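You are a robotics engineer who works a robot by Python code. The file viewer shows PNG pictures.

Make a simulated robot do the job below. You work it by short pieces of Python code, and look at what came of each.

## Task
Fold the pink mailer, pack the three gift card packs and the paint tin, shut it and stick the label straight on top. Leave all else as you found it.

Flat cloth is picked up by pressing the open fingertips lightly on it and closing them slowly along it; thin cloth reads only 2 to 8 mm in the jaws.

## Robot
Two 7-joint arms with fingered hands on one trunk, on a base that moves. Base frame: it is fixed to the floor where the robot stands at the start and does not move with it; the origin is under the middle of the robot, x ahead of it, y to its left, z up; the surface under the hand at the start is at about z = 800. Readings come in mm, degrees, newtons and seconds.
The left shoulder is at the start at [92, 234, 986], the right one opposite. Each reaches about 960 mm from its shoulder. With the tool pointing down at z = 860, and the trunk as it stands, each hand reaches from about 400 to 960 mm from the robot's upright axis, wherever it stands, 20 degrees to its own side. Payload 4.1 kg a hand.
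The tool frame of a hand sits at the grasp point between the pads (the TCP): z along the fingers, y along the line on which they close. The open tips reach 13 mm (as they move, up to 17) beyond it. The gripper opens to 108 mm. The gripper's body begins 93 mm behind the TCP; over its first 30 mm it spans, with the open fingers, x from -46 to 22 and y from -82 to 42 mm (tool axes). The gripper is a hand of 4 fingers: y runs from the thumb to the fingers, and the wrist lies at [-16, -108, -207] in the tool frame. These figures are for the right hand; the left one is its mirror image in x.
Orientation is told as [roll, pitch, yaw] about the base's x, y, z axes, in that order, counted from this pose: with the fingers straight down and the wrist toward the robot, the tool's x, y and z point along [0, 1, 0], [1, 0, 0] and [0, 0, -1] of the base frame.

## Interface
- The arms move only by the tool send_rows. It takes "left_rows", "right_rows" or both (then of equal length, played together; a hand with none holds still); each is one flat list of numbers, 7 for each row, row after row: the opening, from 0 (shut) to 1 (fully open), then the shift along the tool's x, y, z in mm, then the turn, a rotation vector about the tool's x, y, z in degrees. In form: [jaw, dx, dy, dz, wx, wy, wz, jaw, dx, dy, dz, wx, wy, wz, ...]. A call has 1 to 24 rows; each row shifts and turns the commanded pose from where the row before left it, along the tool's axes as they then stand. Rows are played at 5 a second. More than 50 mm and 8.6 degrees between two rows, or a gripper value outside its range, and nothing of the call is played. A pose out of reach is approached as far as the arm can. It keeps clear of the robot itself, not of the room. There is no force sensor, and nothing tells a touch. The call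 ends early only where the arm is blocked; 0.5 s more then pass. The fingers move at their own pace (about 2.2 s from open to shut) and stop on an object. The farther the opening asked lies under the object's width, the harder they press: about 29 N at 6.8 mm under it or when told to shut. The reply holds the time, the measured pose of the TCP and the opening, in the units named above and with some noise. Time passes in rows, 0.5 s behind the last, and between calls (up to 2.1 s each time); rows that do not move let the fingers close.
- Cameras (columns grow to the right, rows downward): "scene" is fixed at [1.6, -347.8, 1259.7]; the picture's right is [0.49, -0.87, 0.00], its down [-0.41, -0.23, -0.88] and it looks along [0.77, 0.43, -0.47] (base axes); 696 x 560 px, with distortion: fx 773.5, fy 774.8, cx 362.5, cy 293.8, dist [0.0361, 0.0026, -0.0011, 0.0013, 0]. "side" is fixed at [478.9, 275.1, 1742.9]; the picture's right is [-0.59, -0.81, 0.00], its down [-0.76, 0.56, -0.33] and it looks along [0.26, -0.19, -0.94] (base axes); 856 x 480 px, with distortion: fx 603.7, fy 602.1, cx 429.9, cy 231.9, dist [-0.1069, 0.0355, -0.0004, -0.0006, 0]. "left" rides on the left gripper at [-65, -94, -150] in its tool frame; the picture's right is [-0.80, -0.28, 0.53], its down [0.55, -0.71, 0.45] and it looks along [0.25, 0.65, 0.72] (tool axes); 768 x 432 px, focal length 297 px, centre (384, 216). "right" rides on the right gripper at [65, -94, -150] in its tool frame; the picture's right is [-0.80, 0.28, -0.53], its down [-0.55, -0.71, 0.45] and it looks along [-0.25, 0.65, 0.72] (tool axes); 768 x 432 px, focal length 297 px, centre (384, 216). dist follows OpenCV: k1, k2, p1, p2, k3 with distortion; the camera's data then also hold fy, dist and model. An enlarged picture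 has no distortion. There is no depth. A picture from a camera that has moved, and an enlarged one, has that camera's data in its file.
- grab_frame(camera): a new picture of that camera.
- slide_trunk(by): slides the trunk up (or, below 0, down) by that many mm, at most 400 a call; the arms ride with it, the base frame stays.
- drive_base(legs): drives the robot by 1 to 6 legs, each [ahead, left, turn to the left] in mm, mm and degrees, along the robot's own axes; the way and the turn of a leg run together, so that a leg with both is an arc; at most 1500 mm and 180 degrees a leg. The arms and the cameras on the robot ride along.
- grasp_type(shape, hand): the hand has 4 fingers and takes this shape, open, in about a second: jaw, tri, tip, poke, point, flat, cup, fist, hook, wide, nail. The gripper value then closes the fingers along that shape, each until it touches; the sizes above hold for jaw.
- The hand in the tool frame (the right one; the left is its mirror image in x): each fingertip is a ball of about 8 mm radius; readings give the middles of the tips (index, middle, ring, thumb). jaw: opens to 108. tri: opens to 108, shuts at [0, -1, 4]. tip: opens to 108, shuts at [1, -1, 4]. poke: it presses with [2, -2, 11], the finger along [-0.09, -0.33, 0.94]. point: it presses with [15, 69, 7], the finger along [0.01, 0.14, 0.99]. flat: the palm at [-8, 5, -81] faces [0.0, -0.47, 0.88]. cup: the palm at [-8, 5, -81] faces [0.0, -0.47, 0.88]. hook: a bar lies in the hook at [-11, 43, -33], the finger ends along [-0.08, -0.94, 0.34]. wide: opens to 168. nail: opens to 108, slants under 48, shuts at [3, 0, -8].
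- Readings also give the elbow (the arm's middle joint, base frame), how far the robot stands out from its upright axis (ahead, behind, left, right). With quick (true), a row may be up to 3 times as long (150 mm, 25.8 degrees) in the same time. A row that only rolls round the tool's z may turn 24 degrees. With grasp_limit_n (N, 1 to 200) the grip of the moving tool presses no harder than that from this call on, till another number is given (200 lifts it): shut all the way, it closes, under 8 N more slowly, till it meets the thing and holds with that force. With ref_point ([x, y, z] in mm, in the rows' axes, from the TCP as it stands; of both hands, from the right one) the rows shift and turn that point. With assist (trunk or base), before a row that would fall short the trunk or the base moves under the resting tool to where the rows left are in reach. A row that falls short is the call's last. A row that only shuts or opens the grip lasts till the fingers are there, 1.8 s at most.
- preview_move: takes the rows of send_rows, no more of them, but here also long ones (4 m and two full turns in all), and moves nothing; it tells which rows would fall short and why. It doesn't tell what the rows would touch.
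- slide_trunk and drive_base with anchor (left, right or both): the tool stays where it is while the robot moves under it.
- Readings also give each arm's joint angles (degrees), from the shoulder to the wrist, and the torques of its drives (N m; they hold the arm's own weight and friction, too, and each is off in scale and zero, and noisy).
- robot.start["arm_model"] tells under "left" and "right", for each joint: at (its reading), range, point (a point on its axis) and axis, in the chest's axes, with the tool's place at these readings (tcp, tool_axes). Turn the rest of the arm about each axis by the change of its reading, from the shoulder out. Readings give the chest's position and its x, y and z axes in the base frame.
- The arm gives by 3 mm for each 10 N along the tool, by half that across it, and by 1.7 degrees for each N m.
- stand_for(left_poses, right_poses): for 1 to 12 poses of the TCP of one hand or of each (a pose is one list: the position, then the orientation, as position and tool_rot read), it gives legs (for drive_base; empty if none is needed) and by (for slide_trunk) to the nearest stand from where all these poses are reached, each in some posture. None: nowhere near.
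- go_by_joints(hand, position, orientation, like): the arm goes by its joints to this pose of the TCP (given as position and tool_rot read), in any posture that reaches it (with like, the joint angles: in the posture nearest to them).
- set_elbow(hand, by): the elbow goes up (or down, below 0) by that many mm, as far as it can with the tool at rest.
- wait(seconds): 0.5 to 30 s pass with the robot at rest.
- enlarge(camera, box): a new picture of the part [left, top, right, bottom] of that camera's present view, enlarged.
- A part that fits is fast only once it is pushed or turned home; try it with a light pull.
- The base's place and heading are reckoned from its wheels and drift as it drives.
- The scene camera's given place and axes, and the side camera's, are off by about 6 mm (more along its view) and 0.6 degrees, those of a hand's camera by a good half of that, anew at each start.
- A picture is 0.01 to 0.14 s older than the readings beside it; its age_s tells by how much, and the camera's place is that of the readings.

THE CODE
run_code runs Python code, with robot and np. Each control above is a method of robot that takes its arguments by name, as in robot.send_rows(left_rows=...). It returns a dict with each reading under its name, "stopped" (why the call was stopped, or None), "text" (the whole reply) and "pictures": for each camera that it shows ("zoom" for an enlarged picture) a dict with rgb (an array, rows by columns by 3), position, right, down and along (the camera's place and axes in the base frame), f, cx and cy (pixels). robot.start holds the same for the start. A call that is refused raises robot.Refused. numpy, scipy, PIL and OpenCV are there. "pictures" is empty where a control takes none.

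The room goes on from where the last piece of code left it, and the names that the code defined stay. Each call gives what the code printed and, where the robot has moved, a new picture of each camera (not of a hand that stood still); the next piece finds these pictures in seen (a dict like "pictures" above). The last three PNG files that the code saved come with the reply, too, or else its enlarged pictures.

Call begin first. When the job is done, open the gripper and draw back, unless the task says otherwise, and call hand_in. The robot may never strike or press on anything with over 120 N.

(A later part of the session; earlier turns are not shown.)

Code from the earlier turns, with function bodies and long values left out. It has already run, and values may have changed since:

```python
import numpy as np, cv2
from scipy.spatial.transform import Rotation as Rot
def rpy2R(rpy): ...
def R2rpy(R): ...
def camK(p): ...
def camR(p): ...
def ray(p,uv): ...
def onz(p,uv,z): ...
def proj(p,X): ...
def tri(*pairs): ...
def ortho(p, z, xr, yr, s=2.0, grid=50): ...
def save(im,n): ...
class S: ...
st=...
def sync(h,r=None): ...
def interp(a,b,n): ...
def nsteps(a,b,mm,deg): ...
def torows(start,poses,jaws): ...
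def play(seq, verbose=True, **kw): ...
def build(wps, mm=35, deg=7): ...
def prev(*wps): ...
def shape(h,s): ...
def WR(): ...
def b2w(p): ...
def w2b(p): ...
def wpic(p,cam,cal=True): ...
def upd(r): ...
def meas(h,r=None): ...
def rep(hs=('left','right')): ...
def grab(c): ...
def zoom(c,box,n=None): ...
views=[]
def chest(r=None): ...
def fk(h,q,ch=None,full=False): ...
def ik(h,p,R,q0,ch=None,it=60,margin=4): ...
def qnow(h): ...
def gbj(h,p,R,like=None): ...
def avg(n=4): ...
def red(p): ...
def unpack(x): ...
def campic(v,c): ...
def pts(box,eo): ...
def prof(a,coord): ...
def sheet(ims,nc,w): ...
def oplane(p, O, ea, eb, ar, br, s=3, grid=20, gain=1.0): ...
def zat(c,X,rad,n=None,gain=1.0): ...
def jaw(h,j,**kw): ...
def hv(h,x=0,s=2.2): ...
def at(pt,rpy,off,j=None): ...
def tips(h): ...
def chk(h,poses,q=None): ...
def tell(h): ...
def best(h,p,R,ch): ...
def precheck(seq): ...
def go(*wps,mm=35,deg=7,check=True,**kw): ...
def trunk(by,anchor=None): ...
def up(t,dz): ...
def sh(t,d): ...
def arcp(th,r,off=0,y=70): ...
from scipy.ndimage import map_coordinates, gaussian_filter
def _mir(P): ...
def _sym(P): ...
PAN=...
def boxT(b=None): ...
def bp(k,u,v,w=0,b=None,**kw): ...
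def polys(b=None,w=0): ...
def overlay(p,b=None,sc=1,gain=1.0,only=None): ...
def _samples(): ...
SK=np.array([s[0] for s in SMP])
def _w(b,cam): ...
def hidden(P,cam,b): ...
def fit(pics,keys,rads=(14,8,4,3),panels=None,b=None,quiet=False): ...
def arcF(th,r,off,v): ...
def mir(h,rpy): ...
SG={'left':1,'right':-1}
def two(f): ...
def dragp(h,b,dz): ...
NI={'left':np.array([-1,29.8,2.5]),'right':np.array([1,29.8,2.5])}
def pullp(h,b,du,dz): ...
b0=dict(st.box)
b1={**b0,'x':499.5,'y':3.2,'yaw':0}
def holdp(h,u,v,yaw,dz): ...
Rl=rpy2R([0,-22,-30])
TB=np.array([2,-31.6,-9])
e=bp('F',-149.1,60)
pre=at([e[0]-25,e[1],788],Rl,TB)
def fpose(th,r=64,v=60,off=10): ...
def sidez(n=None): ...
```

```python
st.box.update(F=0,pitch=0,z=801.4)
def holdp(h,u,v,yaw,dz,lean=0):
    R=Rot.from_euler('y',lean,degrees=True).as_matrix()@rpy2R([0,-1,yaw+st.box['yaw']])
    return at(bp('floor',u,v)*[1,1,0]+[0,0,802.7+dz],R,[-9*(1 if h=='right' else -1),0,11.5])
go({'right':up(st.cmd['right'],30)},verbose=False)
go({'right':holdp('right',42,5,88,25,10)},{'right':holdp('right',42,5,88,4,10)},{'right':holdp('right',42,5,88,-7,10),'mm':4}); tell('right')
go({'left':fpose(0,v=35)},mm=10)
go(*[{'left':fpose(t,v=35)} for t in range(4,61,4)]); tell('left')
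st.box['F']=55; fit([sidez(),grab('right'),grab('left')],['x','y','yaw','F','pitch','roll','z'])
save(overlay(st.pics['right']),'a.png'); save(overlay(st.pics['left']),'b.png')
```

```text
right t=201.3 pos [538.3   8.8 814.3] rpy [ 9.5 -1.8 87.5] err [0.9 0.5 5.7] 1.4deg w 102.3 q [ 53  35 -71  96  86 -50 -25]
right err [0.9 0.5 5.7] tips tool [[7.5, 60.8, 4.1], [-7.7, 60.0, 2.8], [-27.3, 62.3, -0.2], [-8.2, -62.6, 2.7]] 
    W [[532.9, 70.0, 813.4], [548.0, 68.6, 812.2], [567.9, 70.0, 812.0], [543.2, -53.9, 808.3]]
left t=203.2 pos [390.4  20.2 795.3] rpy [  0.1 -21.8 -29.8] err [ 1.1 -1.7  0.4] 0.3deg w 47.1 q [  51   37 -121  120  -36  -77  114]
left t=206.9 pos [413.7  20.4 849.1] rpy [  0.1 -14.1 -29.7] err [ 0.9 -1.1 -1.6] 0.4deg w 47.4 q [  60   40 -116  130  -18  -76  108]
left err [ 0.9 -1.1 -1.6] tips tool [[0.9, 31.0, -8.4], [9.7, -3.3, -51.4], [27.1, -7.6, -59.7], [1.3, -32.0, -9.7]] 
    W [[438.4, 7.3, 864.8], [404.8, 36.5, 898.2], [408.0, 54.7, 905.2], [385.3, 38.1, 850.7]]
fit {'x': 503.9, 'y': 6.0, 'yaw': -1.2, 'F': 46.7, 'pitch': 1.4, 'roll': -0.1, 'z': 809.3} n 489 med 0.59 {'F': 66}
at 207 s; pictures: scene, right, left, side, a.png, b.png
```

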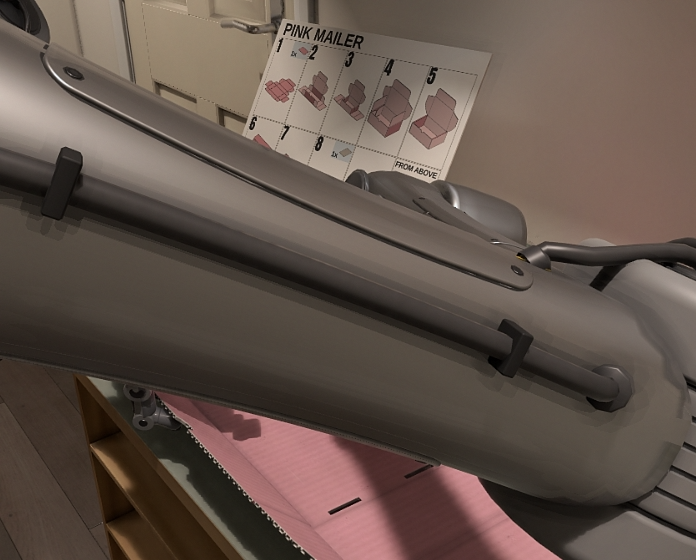

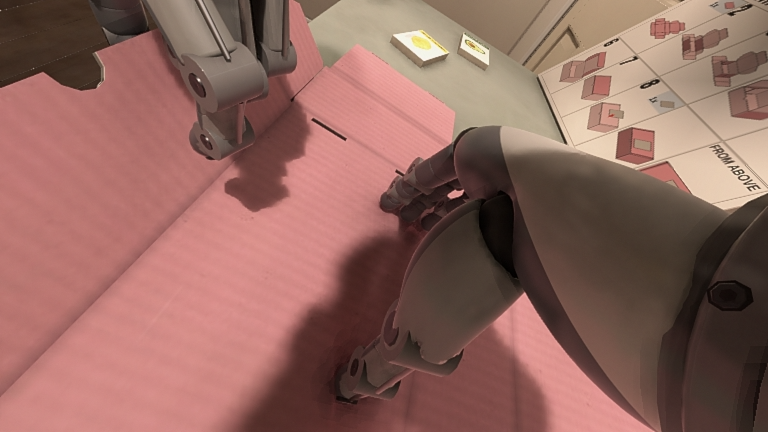

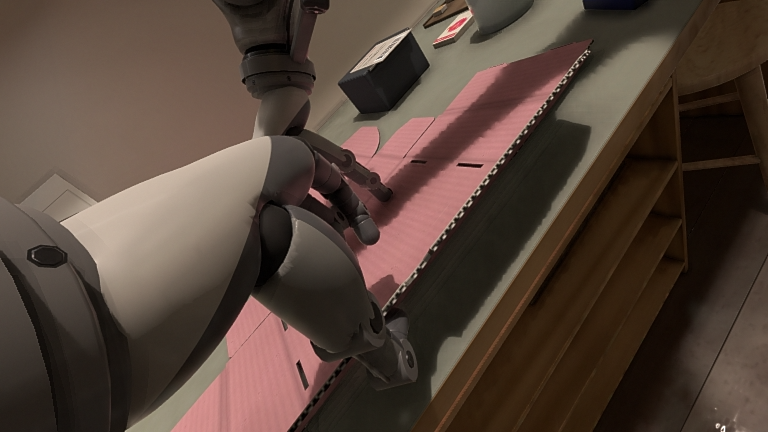

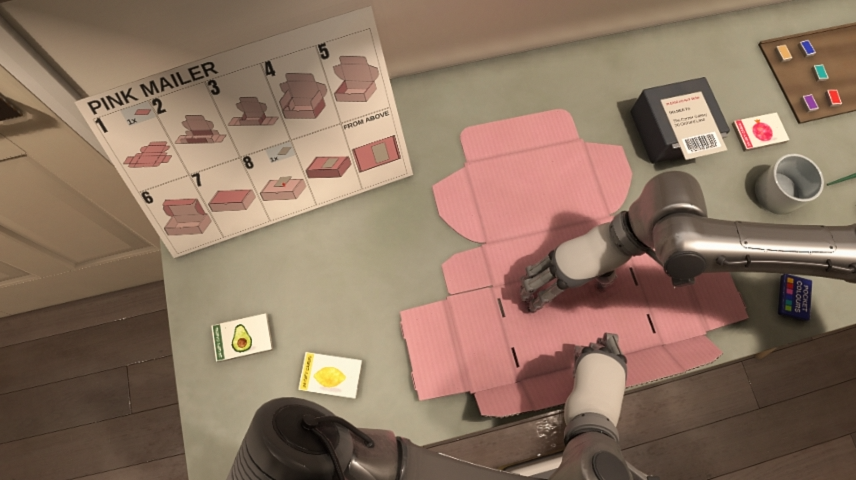

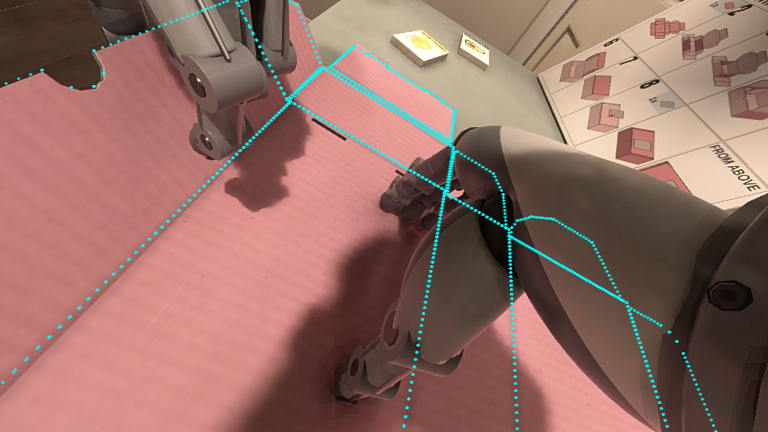

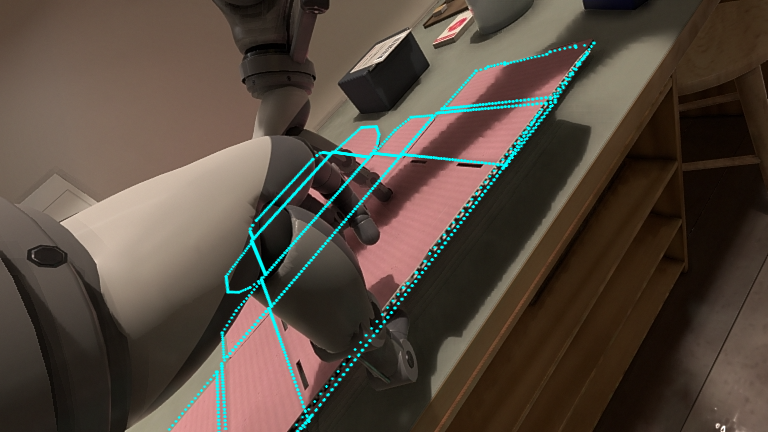

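```python
fit([sidez(),grab('right'),grab('left')],['x','y','yaw','F','pitch','roll','z','B'])
bq=dict(st.box); st.box.update(pitch=0,roll=0,z=801.4,B=0)
go(*[{'left':fpose(t,r=60,v=35)} for t in range(64,101,4)]); tell('left');tell('right')
st.box['F']=95; fit([sidez(),grab('right'),grab('left')],['x','y','yaw','F','pitch','roll','z','B'])
save(overlay(st.pics['right']),'a.png'); save(overlay(st.pics['left']),'b.png')
```

```text
fit {'x': 504.0, 'y': 5.8, 'yaw': -1.1, 'F': 46.9, 'pitch': 2.5, 'roll': -0.2, 'z': 806.8, 'B': 2.2} n 483 med 0.53 {'F': 68, 'B': 1}
left t=214.2 pos [455.1  22.  856.7] rpy [  0.1  -6.  -29.6] err [-0.7 -2.4  0.1] 0.4deg w 47.4 q [  67   41 -114  128   -2  -68  105]
left err [-0.7 -2.4  0.1] tips tool [[0.9, 31.0, -8.4], [9.7, -3.3, -51.4], [27.1, -7.6, -59.7], [1.3, -32.0, -9.7]] 
    W [[481.6, 8.0, 868.3], [452.3, 34.6, 907.5], [456.5, 52.3, 915.3], [427.2, 39.3, 863.0]]
right err [2.7 1.4 7.5] tips tool [[7.5, 60.8, 4.1], [-9.8, 61.5, 4.1], [-27.3, 62.3, -0.2], [-7.7, -58.4, 2.1]] 
    W [[534.5, 70.9, 815.2], [551.6, 71.0, 812.4], [569.6, 71.0, 813.8], [544.8, -48.7, 810.9]]
fit {'x': 504.0, 'y': 5.3, 'yaw': -1.1, 'F': 98.9, 'pitch': -1.2, 'roll': -0.2, 'z': 801.4, 'B': -1.4} n 488 med 0.56 {'F': 69, 'B': 2}
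at 215 s; pictures: scene, left, side, a.png, b.png
```

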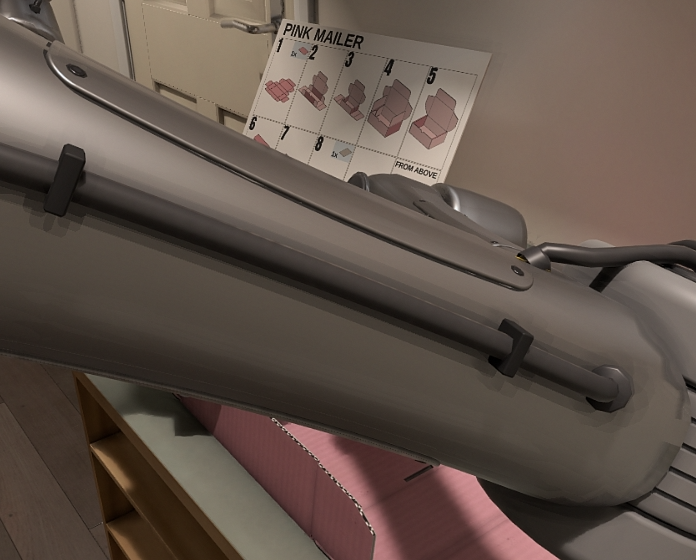

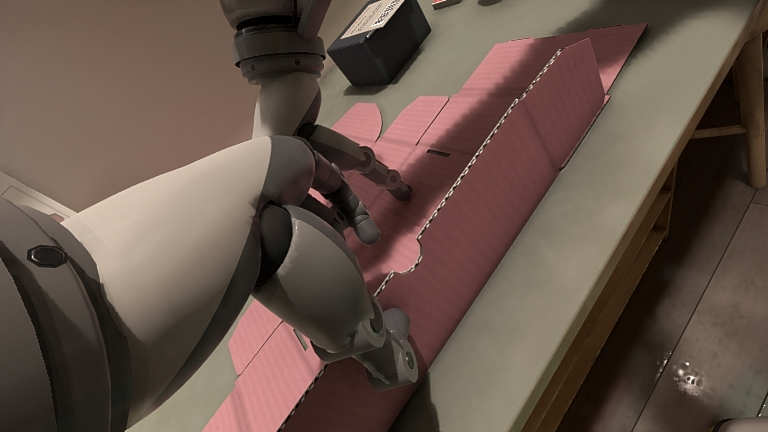

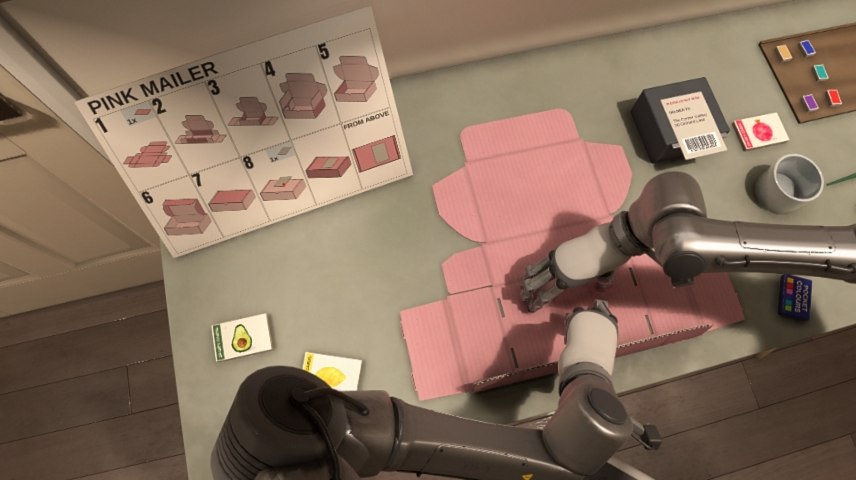

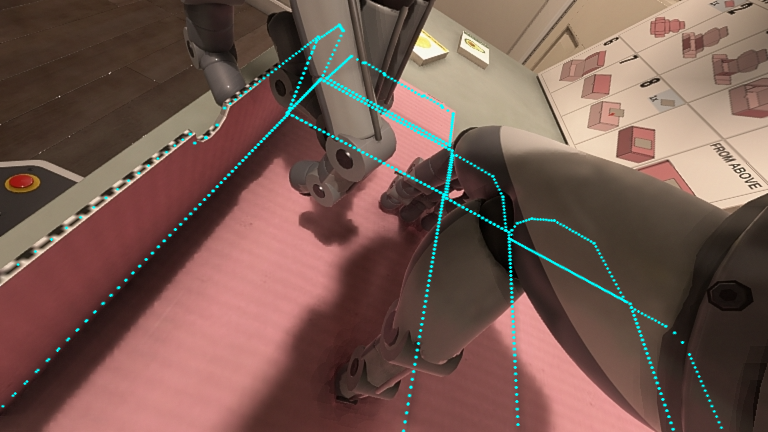

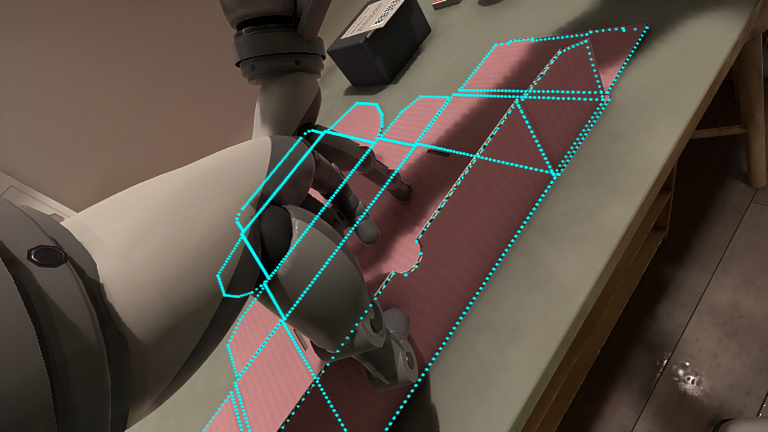

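```python
st.box.update(pitch=0,roll=0,z=801.4,B=0)
go(*[{'left':fpose(t,r=62,v=35)} for t in range(95,59,-5)])
def angfit(k,lo,hi,pics,step=4,panels=None):
    # coarse scan of one crease by edge strength, then refine
    G=[]
    for p in pics:
        a=p['rgb'].astype(float);rn=gaussian_filter((a[...,0]-a[...,1])/(a[...,0]+25),1.0);G.append(gaussian_filter(np.hypot(*np.gradient(rn)),1.5))
    sc=[];A=np.arange(lo,hi+.1,1.0)
    for t in A:
        b={**st.box,k:t};s=0
        for p,g in zip(pics,G):
            P,_,_=_w(b,p['position']);P=P[np.isin(SK,panels or [k])];P=P[(P-p['position'])@p['along']>30]
            if len(P)==0: continue
            uv=proj(p,P);s+=map_coordinates(g,[uv[:,1],uv[:,0]],order=1,cval=0).sum()
        sc.append(s)
    sc=np.array(sc);st.box[k]=float(A[np.argmax(sc)]);print(k,'scan best',st.box[k],'score %.2f vs median %.2f'%(sc.max(),np.median(sc)))
pics=[sidez(),grab('right'),grab('left')]
angfit('F',40,110,pics,panels=['F','eFL','eFR']); fit(pics,['x','y','yaw','F'],rads=(6,4,3))
robot.wait(seconds=5); pics=[sidez(),grab('right'),grab('left')]; fit(pics,['x','y','yaw','F'],rads=(6,4,3))
```

```text
left t=218.8 pos [417.   23.2 848. ] rpy [ -0.1 -14.1 -29.8] err [ 0.9 -1.2 -1. ] 0.2deg w 47.4 q [  60   40 -117  129  -19  -75  108]
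F scan best 70.0 score 6.86 vs median 3.73
fit {'x': 504.2, 'y': 5.7, 'yaw': -1.3, 'F': 69.2} n 459 med 0.86 {'F': 58}
fit {'x': 504.2, 'y': 5.7, 'yaw': -1.2, 'F': 69.2} n 467 med 0.89 {'F': 59}
at 227 s; pictures: scene, left, side, 318_zoom.png, 322_zoom.png
```

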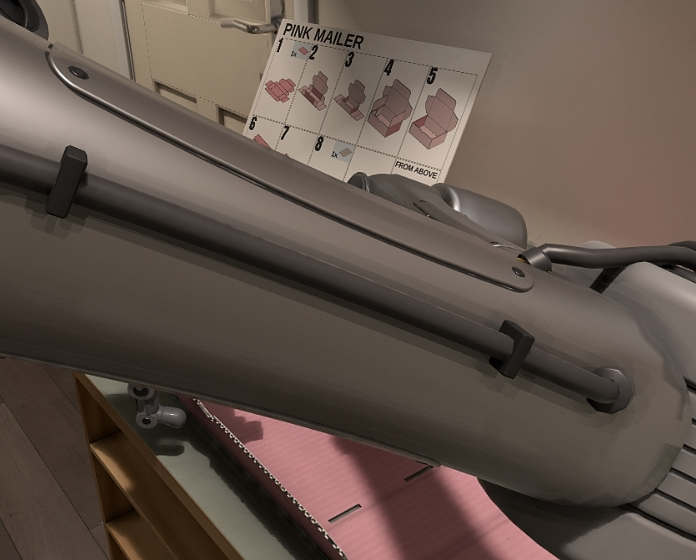

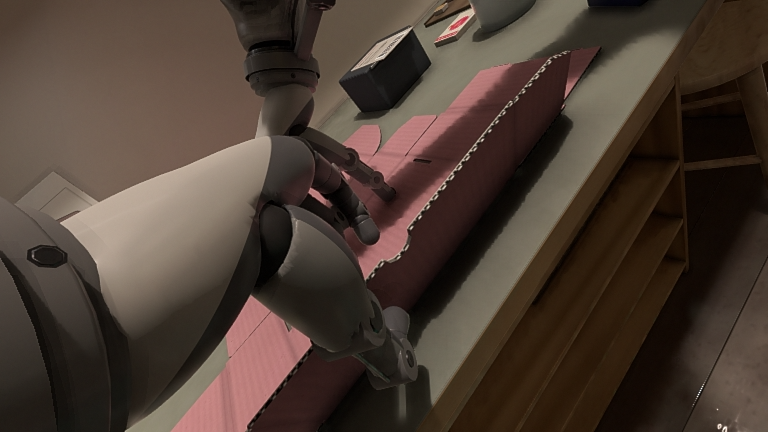

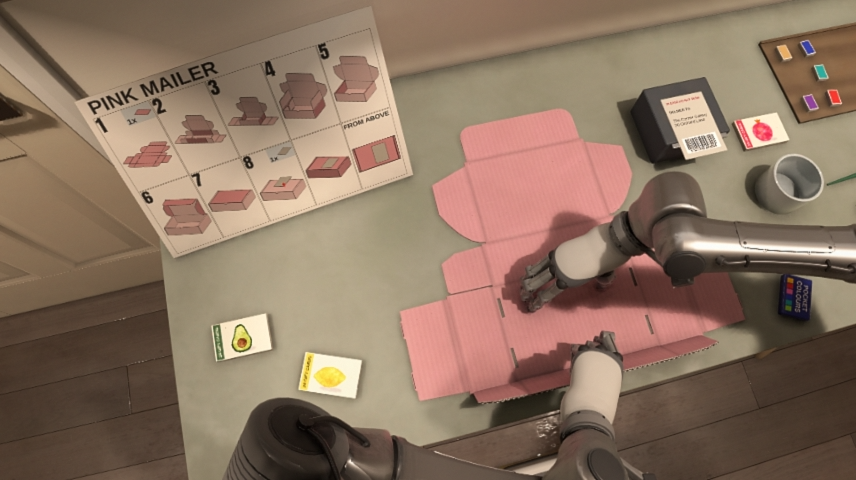

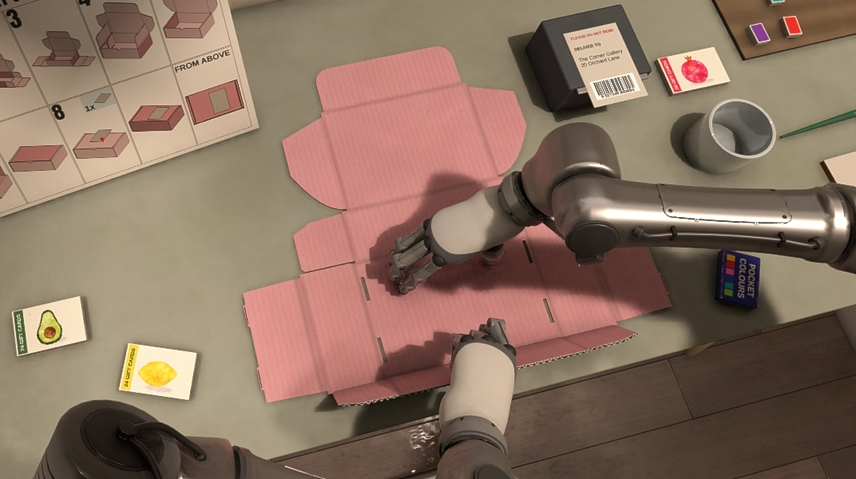

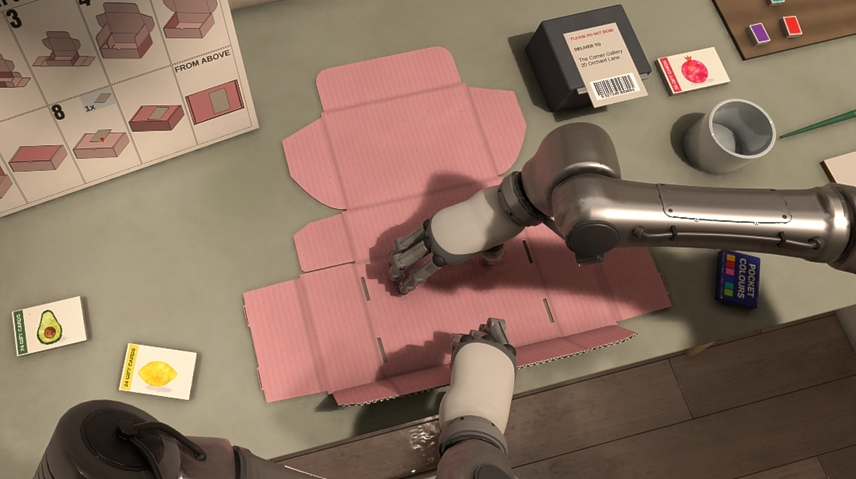

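```python
go({'right':up(st.cmd['right'],20)},verbose=False)
go({'right':holdp('right',62,5,88,12,10)},{'right':holdp('right',62,5,88,4,10)},{'right':holdp('right',62,5,88,-7,10),'mm':4})
def fpose(th,r=64,v=60,off=10):
    pitch=np.interp(th,[0,60,100,130],[-22,-14,-6,0])
    return at(bp('F',-76.5-r,v,-off,F=th),[0,pitch,-30],TB)
go(*[{'left':fpose(t,r=60,v=35)} for t in list(range(65,116,5))+[118,120]]); tell('left')
pics=[sidez(),grab('right'),grab('left')]
st.box['F']=120; fit(pics,['x','y','yaw','F'],rads=(10,6,4,3)); save(overlay(pics[1]),'a.png')
go(*[{'left':fpose(t,r=62,v=35)} for t in range(115,74,-5)])
pics=[sidez(),grab('right'),grab('left')]
angfit('F',70,110,pics,panels=['F','eFL','eFR']); fit(pics,['x','y','yaw','F'],rads=(6,4,3)); save(overlay(pics[2]),'b.png')
```

```text
right t=230.8 pos [561.3   9.9 814.8] rpy [ 9.7 -1.7 87. ] err [1.8 0.3 6.2] 1.4deg w 103.2 q [ 54  33 -69  91  88 -51 -28]
left t=233.9 pos [475.5  21.7 849.7] rpy [  0.3  -2.3 -29.6] err [-1.  -2.5 -0.8] 0.6deg w 47.6 q [  70   41 -113  125    6  -63  104]
left err [-1.  -2.5 -0.8] tips tool [[0.9, 31.0, -8.4], [9.7, -3.3, -51.4], [27.1, -7.6, -59.7], [1.7, -33.2, -8.5]] 
    W [[502.5, 7.3, 859.3], [475.5, 32.5, 901.0], [480.0, 49.9, 909.2], [447.1, 39.6, 856.9]]
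fit {'x': 505.8, 'y': 7.1, 'yaw': -1.6, 'F': 87.8} n 469 med 0.70 {'F': 56}
left t=238.6 pos [434.4  24.9 854.7] rpy [  0.1 -11.2 -29.7] err [ 2.4 -1.9 -1.2] 0.4deg w 47.2 q [  63   41 -116  130  -12  -72  107]
F scan best 89.0 score 7.71 vs median 4.47
fit {'x': 505.9, 'y': 6.8, 'yaw': -1.6, 'F': 86.7} n 480 med 0.88 {'F': 40}
at 239 s; pictures: scene, right, left, side, a.png, b.png
```

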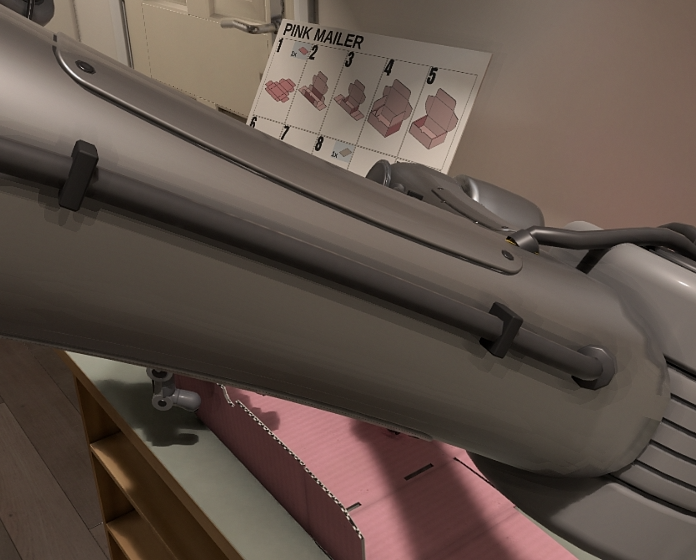

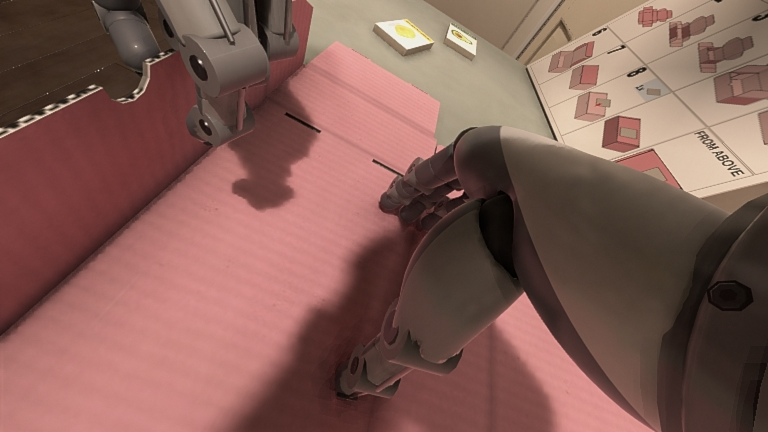

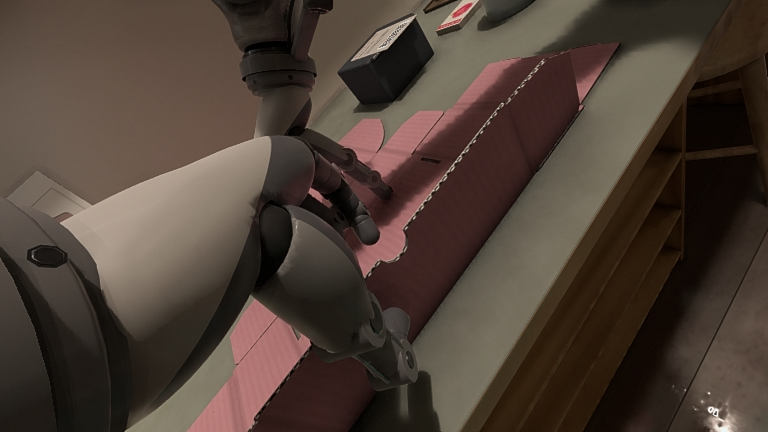

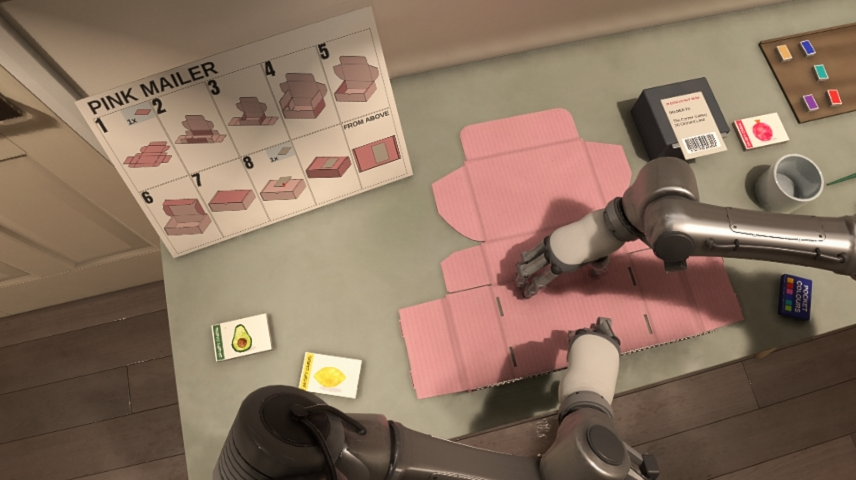

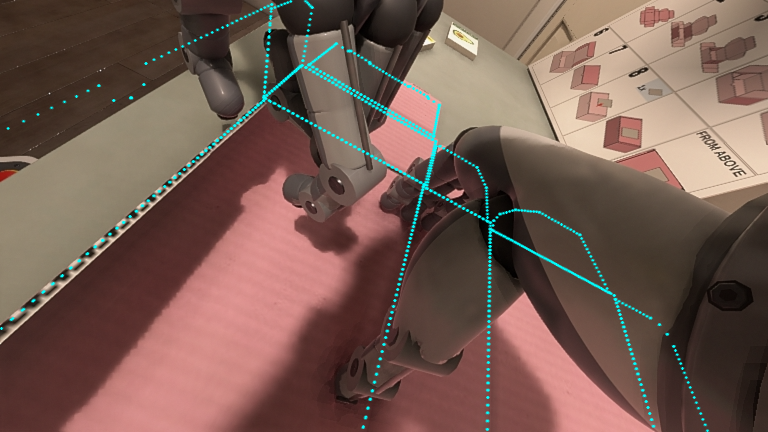

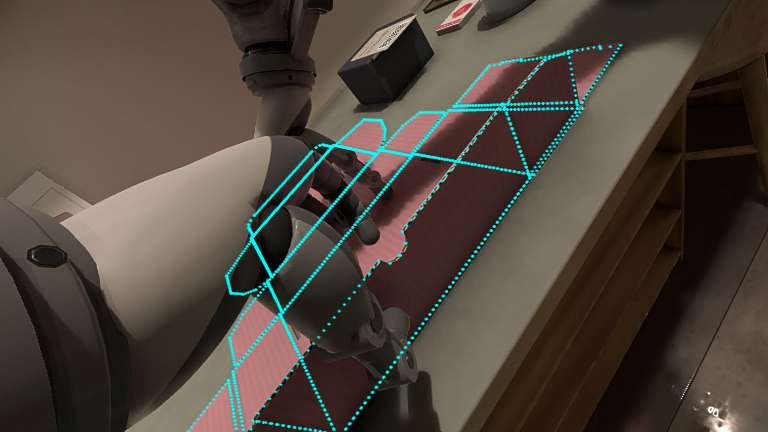

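```python
lib9=r'''
CURL=[(35,-32),(3,-32),(-5,-55)]
HS={'jaw1':{'i':[(48,-37),(57,-10),(61,4)],'m':[(68,-43),(69,-12),(61,4)],'r':[(62,-44),(66,-14),(62,0)],'t':[(-46,-53),(-56,-18),(-61,2)],'x':[-9,10,28,7]},
 'jaw0':{'i':[(21,-37),(13,-10),(8,4)],'m':[(32,-34),(20,-12),(8,4)],'r':[(30,-36),(18,-14),(8,0)],'t':[(-29,-51),(-14,-20),(-9,3)],'x':[-9,10,28,-1]},
 'nail1':{'i':[(56,-41),(47,-16),(32,-7)],'m':CURL,'r':CURL,'t':[(-43,-53),(-54,-18),(-32,-9)],'x':[-1,10,27,2]},
 'nail0':{'i':[(38,-36),(22,-13),(7,-7)],'m':CURL,'r':CURL,'t':[(-30,-51),(-30,-15),(-7,-9)],'x':[-3,10,27,-2]},
 'poke':{'i':[(21,-36),(15,-10),(4,4)],'m':[(40,-32),(10,-30),(-3,-49)],'r':[(40,-32),(10,-30),(-7,-54)],'t':[(-47,-53),(-21,-27),(-3,-43)],'x':[-2,10,28,-5]},
 'point':{'i':[(52,-40),(64,-14),(68.6,-0.5)],'m':[(30,-32),(0,-32),(-8,-60)],'r':[(30,-32),(0,-34),(-10,-66)],'t':[(-17,-53),(14,-33),(35,-29)],'x':[-15,11,27,-11]},
 'flat':{'i':[(66,-50),(86,-30),(101,-22)],'m':[(70,-50),(92,-27),(107,-14)],'r':[(64,-48),(84,-28),(96,-16)],'t':[(5,-65),(31,-40),(52,-28)],'x':[-13,12,34,-13]},
 'hook':{'i':[(69,-51),(66,-23),(53,-12)],'m':[(66,-46),(60,-18),(46,-8)],'r':[(60,-46),(54,-22),(38,-14)],'t':[(3,-63),(28,-38),(47,-25)],'x':[-10,11,31,-13]},
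 'wide1':{'i':[(72,-56),(84,-31),(84,-15)],'m':[(82,-62),(90,-32),(84,-15)],'r':[(78,-62),(88,-33),(84,-17)],'t':[(-50,-55),(-68,-25),(-84,-12)],'x':[-9,10,30,10]}}
def hshape(s,j):
    def mix(a,b,t): return {k:np.array(a[k],float)*(1-t)+np.array(b[k],float)*t for k in a}
    if s in('jaw','tri','tip'):
        d=mix(HS['jaw0'],HS['jaw1'],j)
        if s!='jaw': d['r']=np.array(CURL)
        if s=='tip': d['m']=np.array(CURL); d['x'][0]=-1
        return d
    if s=='wide': return mix(HS['jaw0'],HS['jaw1'],j/0.643) if j<0.643 else mix(HS['jaw1'],HS['wide1'],(j-0.643)/0.357)
    if s=='nail': return mix(HS['nail0'],HS['nail1'],j/0.44)
    return HS[s]
def caps(a,b,r0,r1,name,out):
    a=np.array(a,float);b=np.array(b,float);n=max(2,int(np.linalg.norm(a-b)/(0.6*min(r0,r1)))+1)
    for t in np.linspace(0,1,n): out.append((a+(b-a)*t,r0+(r1-r0)*t,name))
def handsph(h,s,j):
    d=hshape(s,j);o=[]
    for k,nm,mc,xi in (('i','index',(-12,33,-87),0),('m','middle',(10,36,-86),1),('r','ring',(32,33,-84),2)):
        x=d['x'][xi];P=[mc]+[(mc[0]+(x-mc[0])*f,*p) for f,p in zip((.55,.85,1),d[k])]
        caps(P[0],P[1],10,10,nm+'1',o);caps(P[1],P[2],10,8.5,nm+'2',o);caps(P[2],P[3],8.5,7.5,nm+'tip',o)
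        caps((12+(mc[0]-10)*.4,-50,-127),(mc[0]+(3 if k=='r' else 0),mc[1]-8,mc[2]-4),23,14,'palm',o)
    x=d['x'][3];P=[(-6,-30,-103)]+[(-6+(x+6)*f,*p) for f,p in zip((.45,.8,1),d['t'])]
    caps(P[0],P[1],16,13,'thumb1',o);caps(P[1],P[2],11,9.5,'thumb2',o);caps(P[2],P[3],9.5,8,'thumbtip',o)
    caps((16,-62,-147),(16,-80,-170),34,38,'flange',o);caps((-65,-97,-155),(-65,-102,-160),21,21,'cam',o);caps((-60,-95,-158),(0,-78,-165),9,9,'cam',o)
    P=np.array([a[0] for a in o])*([1,1,1] if h=='left' else [-1,1,1])
    return P,np.array([a[1] for a in o]),np.array([a[2] for a in o])
def robsph(h,t,s=None,q=None,ch=None):
    s=s or st.last[h+'_shape'];j=t[2] if len(t)>2 else st.jaw[h]
    P,r,nm=handsph(h,s,j);P=P@t[1].T+t[0];o=[]
    q,e,a=ik(h,t[0],t[1],qnow(h) if q is None else q,ch,it=30,margin=1)
    _,_,pts,axs=fk(h,q,ch,True);w=t[0]+t[1]@np.array([16 if h=='left' else -16,-108,-207])
    sg=np.sign((pts[4]-pts[5])@axs[5]);f=w+axs[5]*sg*78
    caps(w-axs[5]*sg*12,f+axs[5]*sg*5,50,44,'wrist',o);caps(f,pts[3],42,55,'forearm',o)
    return np.vstack([P,[a[0] for a in o]]),np.r_[r,[a[1] for a in o]],np.r_[nm,[a[2] for a in o]],q,e
def dpoly(X,poly):
    A=np.array(poly,float);B=np.roll(A,-1,0);D=B-A;Q=X[:,None,:2]-A[None]
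    t=np.clip((Q*D).sum(-1)/(D*D).sum(-1),0,1);d=np.linalg.norm(Q-t[...,None]*D,axis=-1).min(1)
    y=X[:,None,1];x=X[:,None,0];c=((A[:,1]>y)!=(B[:,1]>y))&(x<A[:,0]+(y-A[:,1])*D[:,0]/np.where(D[:,1]==0,1e-9,D[:,1]))
    d[c.sum(1)%2==1]=0; return np.hypot(d,X[:,2])
def dbox(X,c,hs,yaw=0,R=None):
    R=Rot.from_euler('z',yaw,degrees=True).as_matrix() if R is None else R
    q=np.abs((X-c)@R)-hs; return np.linalg.norm(np.maximum(q,0),axis=1)+np.minimum(q.max(1),0)
if 'OBS' not in globals(): OBS={}
def obsd(X):
    o={k:dbox(X,np.array(v[0],float),np.array(v[1],float),*v[2:]) for k,v in OBS.items()}
    return o
def clear(poses,b=None,shapes=None,thr=12,qs=None,ch=None,skip=()):
    T=boxT(b);out={};S_={}
    for h,t in poses.items():
        P,r,nm,q,e=robsph(h,t,(shapes or {}).get(h),(qs or {}).get(h),ch);S_[h]=(P,r,nm)
        if qs is not None: qs[h]=q
        if e>2: out[h[0]+':IK']=-e
        D={k:dpoly((P-t_)@R,PAN[k][2])-1.35 for k,(R,t_) in T.items()};D.update(obsd(P))
        for k,d in D.items():
            if k in skip: continue
            d=d-r
            for n in set(nm[d<thr]): out[h[0]+':'+n+'/'+k]=d[nm==n].min()
    if len(S_)==2:
        (P,r,n),(Q,s,m)=S_['left'],S_['right'];d=np.linalg.norm(P[:,None]-Q[None],axis=-1)-r[:,None]-s[None]
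        i,j=np.unravel_index(d.argmin(),d.shape)
        if d[i,j]<thr+15: out['LR:'+n[i]+'/'+m[j]]=d[i,j]
    return out
def sweep(items,shapes=None,thr=10,ch=None,skip=()):
    # items: list of (label,{hand:pose},box)
    qs={};tot={}
    for lab,ps,b in items:
        for k,v in clear(ps,b,shapes,thr,qs,ch,skip).items():
            if k not in tot or v<tot[k][0]: tot[k]=(v,lab)
    print('; '.join('%s %.0f@%s'%(k,v,l) for k,(v,l) in sorted(tot.items(),key=lambda a:a[1][0])) or 'all clear')
def drawrob(p,poses,im=None,shapes=None):
    im=p['rgb'].copy() if im is None else im
    for h,t in poses.items():
        P,r,nm,_,_=robsph(h,t,(shapes or {}).get(h));z=(P-p['position'])@p['along']
        for (u,v),rr,zz in zip(proj(p,P),r,z):
            if zz>40 and abs(u)<3000 and abs(v)<3000: cv2.circle(im,(int(u),int(v)),int(rr*p['f']/zz),(0,255,0),1)
    return im
'''
open('lib9.py','w').write(lib9); exec(lib9)
V={k:wpic(v['raw'] if 'raw' in v else v,k) for k,v in (('side',views[0]),('scene',views[1]))}
for n,a,b in (('cardBR',(413,176),(411,270)),('cardTR',(372,6),(492,53)),('cardTL',(76,100),(285,18)),('cardBL',(174,257),(223,193))): print(n,tri((V['side'],a),(V['scene'],b)))
vr=wpic(views[9]['raw'],'right')
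zp=zoom('side',[625,70,835,220]); 
save(zp['rgb'],'a.png'); zr=wpic(views[9]['raw'],'right'); save(cv2.resize(zr['rgb'][90:310,280:440],None,fx=4,fy=4,interpolation=cv2.INTER_CUBIC),'b.png')
p=sidez(); save(drawrob(p,{h:meas(h) for h in SG}),'c.png')
```

```text
cardBR (array([803.7, 196.1, 804.3]), [2.154818464157667, 2.154818464157683])
cardTR (array([ 951.3,  212.9, 1065.5]), [0.07643491632800781, 0.07643491632820357])
cardTL (array([ 906.7,  629.1, 1065. ]), [0.4301169868693479, 0.4301169868694666])
cardBL (array([757.3, 614.2, 803.1]), [0.10389795569583535, 0.10389795569583907])
at 242 s; pictures: a.png, b.png, c.png
```

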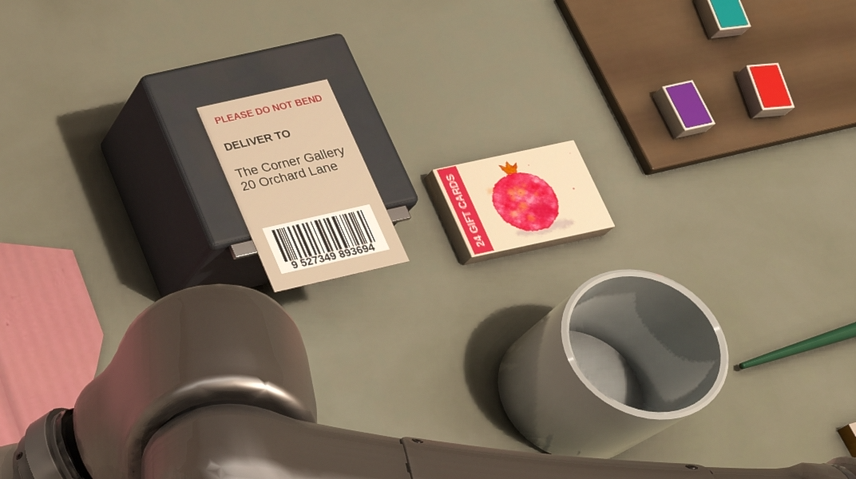

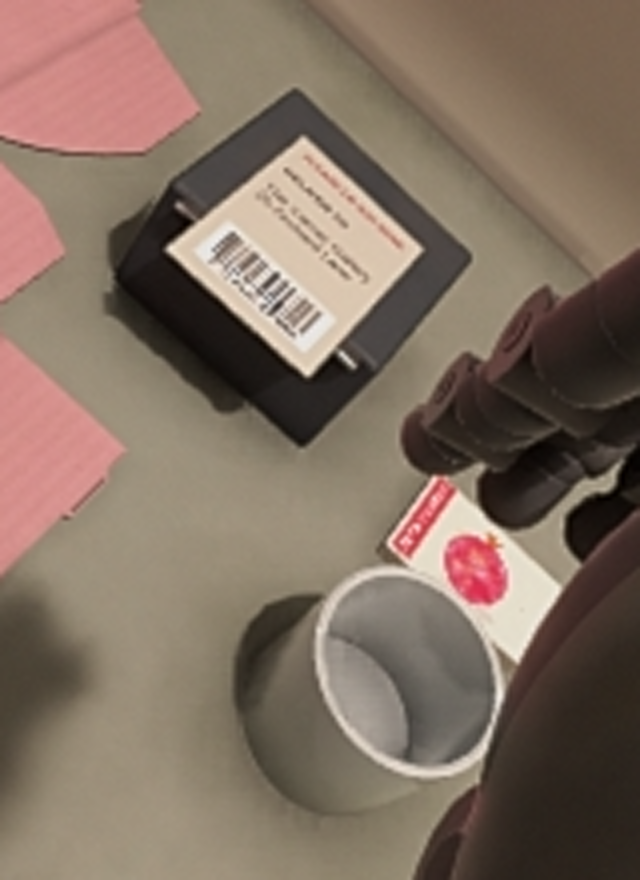

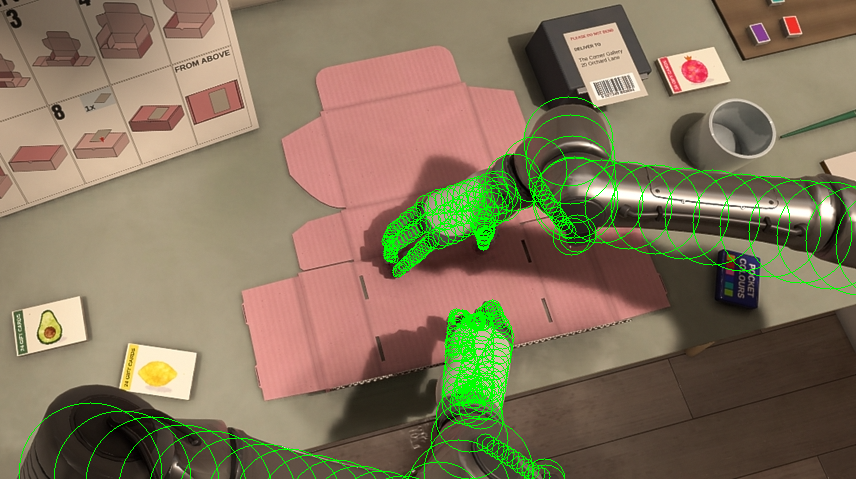

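```python
f=lambda u,v:(280+(u+.5)/4-.5,90+(v+.5)/4-.5)
for n,a,b in (('labFL',(275,292),(166,250)),('labFR',(409,260),(307,377)),('labBL',(197,107),(302,136)),('labBR',(327,80),(424,251)),('prBL',(143,76),(294,88)),('prBR',(342,34),(472,255)),('cup',(645,344),(408,670))): print(n,tri((zp,a),(zr,f(*b))))
n=np.cross(np.array([906.7,629.1,1065])-[951.3,212.9,1065.5],np.array([803.7,196.1,804])-[951.3,212.9,1065.5]);n/=np.linalg.norm(n)
e1=np.array([-45.5,417,0]);e1/=np.linalg.norm(e1);Rc=np.array([e1,np.cross(n,e1),n]).T
OBS={'table':([687,-200,780],[315,835,20]),'card':([854.7,413,934.5],[211,152,3],0,Rc),'cardfoot':([880,413,805],[100,211,6],6.2),'printer':([780,-272,840],[58,60,41]),'label':([750,-272,882],[62,39,2]),
 'cup':([618,-398,850],[44,44,50]),'tin':([440,-360,807],[38,28,8],-28),'lemon':([500,400,807],[28,44,7],-22),'avo':([600,520,807],[28,44,7]),'wall':([1100,0,1000],[98,1500,1000])}
def tiltbox(b,a,sagB=0,saglid=0,F=None):
    # tilt about the front crease, rear up by a degrees
    c=bp('floor',-76.5,0,0,b=b);n={**b,'pitch':-a,'B':b['B']-sagB,'lid':b['lid']-saglid}
    if F is not None:n['F']=F
    d=c-bp('floor',-76.5,0,0,b=n);n['x']+=d[0];n['y']+=d[1];n['z']+=d[2];return n
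b0=dict(st.box);print({k:round(v,1) for k,v in b0.items() if v})
def pinF(b,ang,pitch,v=-45,r=56,j=0):
    return at(bp('F',-76.5-r,v,0,b=b,F=ang),[0,pitch,b['yaw']+0],[0,0,3],j)
it=[]
for a in (0,10,20,24):
    ang=87-(16 if a else 0)-a
    it.append((a,{'right':pinF(b0,ang,(ang-90)*0.6)},tiltbox(b0,a,6,3,87-(16 if a else 0))))
sweep(it,{'right':'tri'}); chk('right',[i[1]['right'] for i in it])
bt=it[-1][2]
PT={'left':np.array([-15.2,68.6,-0.5]),'right':np.array([15.2,68.6,-0.5])}
print(bp('tuck',318,82,-15,b=bt))
for yaw,pt in ((-60,-25),(-70,-35),(-80,-40)):
    t=at(bp('tuck',318,82,-18,b=bt),[0,pt,yaw],PT['left']); sweep([(0,{'left':t},bt)],{'left':'point'}); chk('left',[t])
```

```text
labFL (array([ 692.6, -232. ,  875.7]), [0.5456718525961687, 0.5456718525964038])
labFR (array([ 692.7, -307.5,  875.9]), [0.6828172750588851, 0.6828172750586954])
labBL (array([ 806.2, -231.9,  876.4]), [1.1439182110537813, 1.143918211053703])
labBR (array([ 806.1, -308.7,  875.5]), [0.2193851774615884, 0.21938517746146285])
prBL (array([ 832.9, -211.6,  873.6]), [1.3922117613012728, 1.3922117613012213])
prBR (array([ 831.3, -327.8,  875. ]), [0.8221294000151539, 0.8221294000151972])
cup (array([ 618.9, -410.8,  870.3]), [1.2696222738897405, 1.2696222738896195])
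{'x': 505.9, 'y': 6.8, 'yaw': -1.6, 'z': 801.4, 'F': 86.7}
<string>:46: RuntimeWarning: invalid value encountered in divide
r:middletip/F -2@24; r:index2/F nan@0; r:indextip/F -2@24; r:thumbtip/F nan@0
right [425.2 -36.  860.3] [ 0.  -1.8 -1.6] q [  20   22  -68  128  -12 -104   73] e 0.0 0.0 elbow [ 216.1 -344.4  931.9] wrist [ 310.1  -49.1 1063.8]
right [400.2 -35.3 853.2] [  0.  -17.4  -1.6] q [ 16  25 -79 125 -35 -98  81] e 0.0 0.0 elbow [ 181.9 -364.2  926.2] wrist [ 234.6  -47.1 1018.3]
right [391.8 -35.1 847.7] [ -0.  -23.4  -1.6] q [ 14  26 -83 123 -44 -95  84] e 0.0 0.0 elbow [ 170.3 -370.4  925. ] wrist [209.9 -46.4 994.6]
right [388.7 -35.  845.1] [ -0.  -25.8  -1.6] q [ 14  26 -84 121 -47 -94  86] e 0.0 0.0 elbow [ 166.3 -372.4  924.8] wrist [200.8 -46.1 984.2]
[807.4  80.5 915.3]
l:index2/tuck -9@0; l:thumb1/dL -7@0; l:thumb2/dL -6@0; l:indextip/tuck -3@0; l:thumbtip/dL -1@0; l:index2/lid 4@0; l:index1/tuck 4@0; l:thumbtip/lid 5@0; l:index1/lid 7@0; l:indextip/lid 8@0; l:thumbtip/tuck 8@0
left [790.4 141.8 883. ] [  0. -25. -60.] q [ 56  35 -71  41 -25  39  84] e 0.0 0.0 elbow [ 396.5  385.5 1111.9] wrist [ 711.6  310.5 1024.9]
l:IK -22@0; l:index2/tuck -8@0; l:indextip/tuck -1@0; l:index2/lid 4@0; l:index1/tuck 4@0; l:index1/lid 6@0; l:thumb1/dL 8@0; l:indextip/lid 10@0
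left [803.3 138.2 872.7] [ -0. -35. -70.] q [  63   18 -143    8   69   71   59] e 9.0 0.1 elbow [ 414.7  283.3 1090.7] wrist [740.4 327.6 990.8]
l:IK -89@0; l:index2/tuck -5@0; l:indextip/tuck 1@0; l:index1/tuck 6@0; l:index2/lid 8@0
left [814.1 134.6 867.9] [ -0. -40. -80.] q [  62   18 -143    6   65   82   58] e 68.8 4.7 elbow [ 410.   285.6 1083.2] wrist [736.5 332.2 987.6]
at 242 s; pictures: none, as the robot has not moved
```

```python
src=open('lib9.py').read().replace("t=np.clip((Q*D).sum(-1)/(D*D).sum(-1),0,1)","t=np.clip((Q*D).sum(-1)/((D*D).sum(-1)+1e-9),0,1)");open('lib9.py','w').write(src);exec(src)
OBS['printer']=([775,-270,837],[58,60,37.5]);OBS['label']=([749.5,-270,876],[57,38.5,1]);OBS['cup']=([619,-410,840],[44,44,45])
def forkR(ang,alpha,yaw=0):
    # tool y = back normal of a panel at angle ang; z points right, turned by alpha toward the panel's far end
    t=np.radians(ang);a=np.radians(alpha);eu=np.array([np.cos(t),0,np.sin(t)]);n=np.array([-np.sin(t),0,np.cos(t)])
    z=np.cos(a)*np.array([0,-1,0])+np.sin(a)*eu;y=-n
    return Rot.from_euler('z',yaw,degrees=True).as_matrix()@np.array([np.cross(y,z),y,z]).T
FC=np.array([0,0,4.])
it=[]
for al in (20,30,40):
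  for back in (0,50):
    R=forkR(15,al,b0['yaw']);t=at(bp('dL',248,146,0,b=bt),R,FC+[0,0,back],0.3)
    print(al,back,end=' ');sweep([(0,{'left':t},bt)],{'left':'jaw'}); chk('left',[t])
def Bstate(B):
    f=np.clip(B/30,0,1);return {**b0,'B':B,'lid':15*f,'dL':10*f}
def Bpose(B,b=None):
    b=b or Bstate(B);R=forkR(np.interp(B,[0,20,60,90,125],[8,25,62,88,115]),np.interp(B,[0,20,60,90,125],[30,30,5,-15,-25]),b['yaw'])
    return at(bp('dL',248,146,-9,b=b),R,[0,19,4],0.2)
def holdpt(h,u,v,dz,pitch=-28,yaw=85,b=None):
    b=b or st.box
    return at(bp('floor',u,v,b=b)*[1,1,0]+[0,0,802.7+7.5+dz],[0,pitch,b['yaw']-SG[h]*yaw],PT[h])
it=[(B,{'left':Bpose(B),'right':holdpt('right',-5,-65,0,b=b0)},Bstate(B)) for B in (20,35,50,65,80,95,110,122)]
sweep(it,{'left':'jaw','right':'point'}); chk('left',[i[1]['left'] for i in it]); chk('right',[it[0][1]['right']])
```

```text
20 0 l:IK -7@0
left [736.5 150.3 911.3] [-110.    75.    -1.6] q [  87   41 -143   87   93   39  168] e 9.7 3.1 elbow [ 443.3  378.8 1289.1] wrist [612.1 333.3 992.9]
20 50 l:IK -8@0
left [721.3 197.7 906.9] [-110.    75.    -1.6] q [  85   46 -143   88   88   40  168] e 11.1 3.6 elbow [ 427.2  414.  1286.7] wrist [594.4 378.4 988.2]
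30 0 all clear
left [735.9 150.  911.2] [-120.    75.    -1.6] q [ 58  54 -92  90  71   6 168] e 0.0 0.0 elbow [ 360.9  483.8 1175.3] wrist [599.1 325.  985.3]
30 50 all clear
left [712.9 193.9 904.7] [-120.    75.    -1.6] q [  62   58 -102   92   74   14  168] e 0.0 0.0 elbow [ 353.8  501.9 1204.7] wrist [576.1 368.9 978.8]
40 0 all clear
left [735.3 149.6 911. ] [-130.    75.    -1.6] q [ 31  43 -50  93  51 -20 168] e 0.0 0.0 elbow [ 277.4  468.8 1037.3] wrist [570.9 302.3 977.9]
40 50 all clear
left [705.3 188.7 902.7] [-130.    75.    -1.6] q [ 28  50 -52  97  53 -15 168] e 0.0 0.0 elbow [ 250.5  503.6 1052.5] wrist [541.  341.5 969.6]
r:palm/eBR -7@122; l:ringtip/dL -7@122; r:ring1/eBR -7@122; r:middle2/oR -5@20; r:middletip/oR -5@20; r:ring2/oR -4@20; r:ringtip/oR -4@20; r:palm/dR -4@122; l:middletip/dL -3@122; r:middle2/table -3@20; r:middletip/table -3@20; r:ring1/dR -2@122; r:ring2/table -1@20; r:ringtip/table -1@20; r:middle1/dR -0@122; r:indextip/floor -0@20; r:thumb1/oR 1@20; l:indextip/dL 1@20; r:thumbtip/oR 1@20; r:thumb2/oR 1@20; l:ring2/dL 2@35; r:indextip/table 3@20; r:thumb1/table 3@20; r:thumbtip/table 4@20; r:thumb2/table 4@20; l:index2/dL 4@20; r:thumbtip/floor 4@20; r:middle2/floor 5@20; r:thumb2/floor 5@20; r:ring2/floor 6@20; r:ring1/B 7@122; r:ring1/floor 7@20; r:middle1/floor 7@20; r:ring1/oR 7@20; r:middle1/oR 7@20; r:index2/floor 9@20; l:middle2/dL 9@35; l:thumbtip/dL 10@122; l:thumb2/dL 10@122; r:ring1/table 10@20; r:middle1/table 10@20
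left [732.8 150.9 888.1] [-120.    65.    -1.6] q [ 45  49 -78  83  53   8 168] e 0.0 0.0 elbow [ 324.9  478.5 1099.4] wrist [585.3 326.1 936.6]
left [698.2 152.3 931.3] [-110.6   51.1   -1.6] q [ 43  54 -76  89  45  12 160] e 0.0 0.0 elbow [ 306.   504.9 1112.2] wrist [567.  344.  960.3]
left [661.4 153.5 956.6] [-101.2   37.2   -1.6] q [ 40  57 -73  94  37  15 150] e 0.0 0.0 elbow [ 284.3  524.8 1116.9] wrist [546.8 356.5 977.3]
left [619.2 154.7 971.7] [-91.7  23.7  -1.6] q [ 34  61 -67 101  29  13 138] e 0.0 0.0 elbow [ 253.7  544.  1115.6] wrist [516.8 364.  994.8]
left [574.2 155.9 975.7] [-81.7  10.7  -1.6] q [ 26  63 -60 108  21   9 127] e 0.0 0.0 elbow [ 213.8  559.4 1106.4] wrist [ 476.2  365.8 1009.5]
left [529.5 157.  967.9] [-73.6  -1.9  -1.6] q [ 14  61 -50 114  12   5 115] e 0.0 0.0 elbow [ 160.6  562.6 1078.2] wrist [ 425.6  363.  1007.4]
left [488.1 158.  948.9] [-69.3 -13.4  -1.6] q [  2  56 -42 116   3   6 104] e 0.0 0.0 elbow [  98.6  547.1 1037.7] wrist [374.8 360.5 980.3]
left [459.2 158.7 926.2] [-65.9 -22.7  -1.6] q [ -6  50 -37 115  -4  11  94] e 0.0 0.0 elbow [  49.5  523.1 1007.6] wrist [337.8 357.6 949. ]
right [ 507.4 -119.7  777.6] [  0.  -28.   83.4] q [ 28  50 -52  98 117 -37 -76] e 0.0 0.0 elbow [ 250.3 -497.8 1053.1] wrist [ 501.4 -313.1  909.5]
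at 242 s; pictures: none, as the robot has not moved
```

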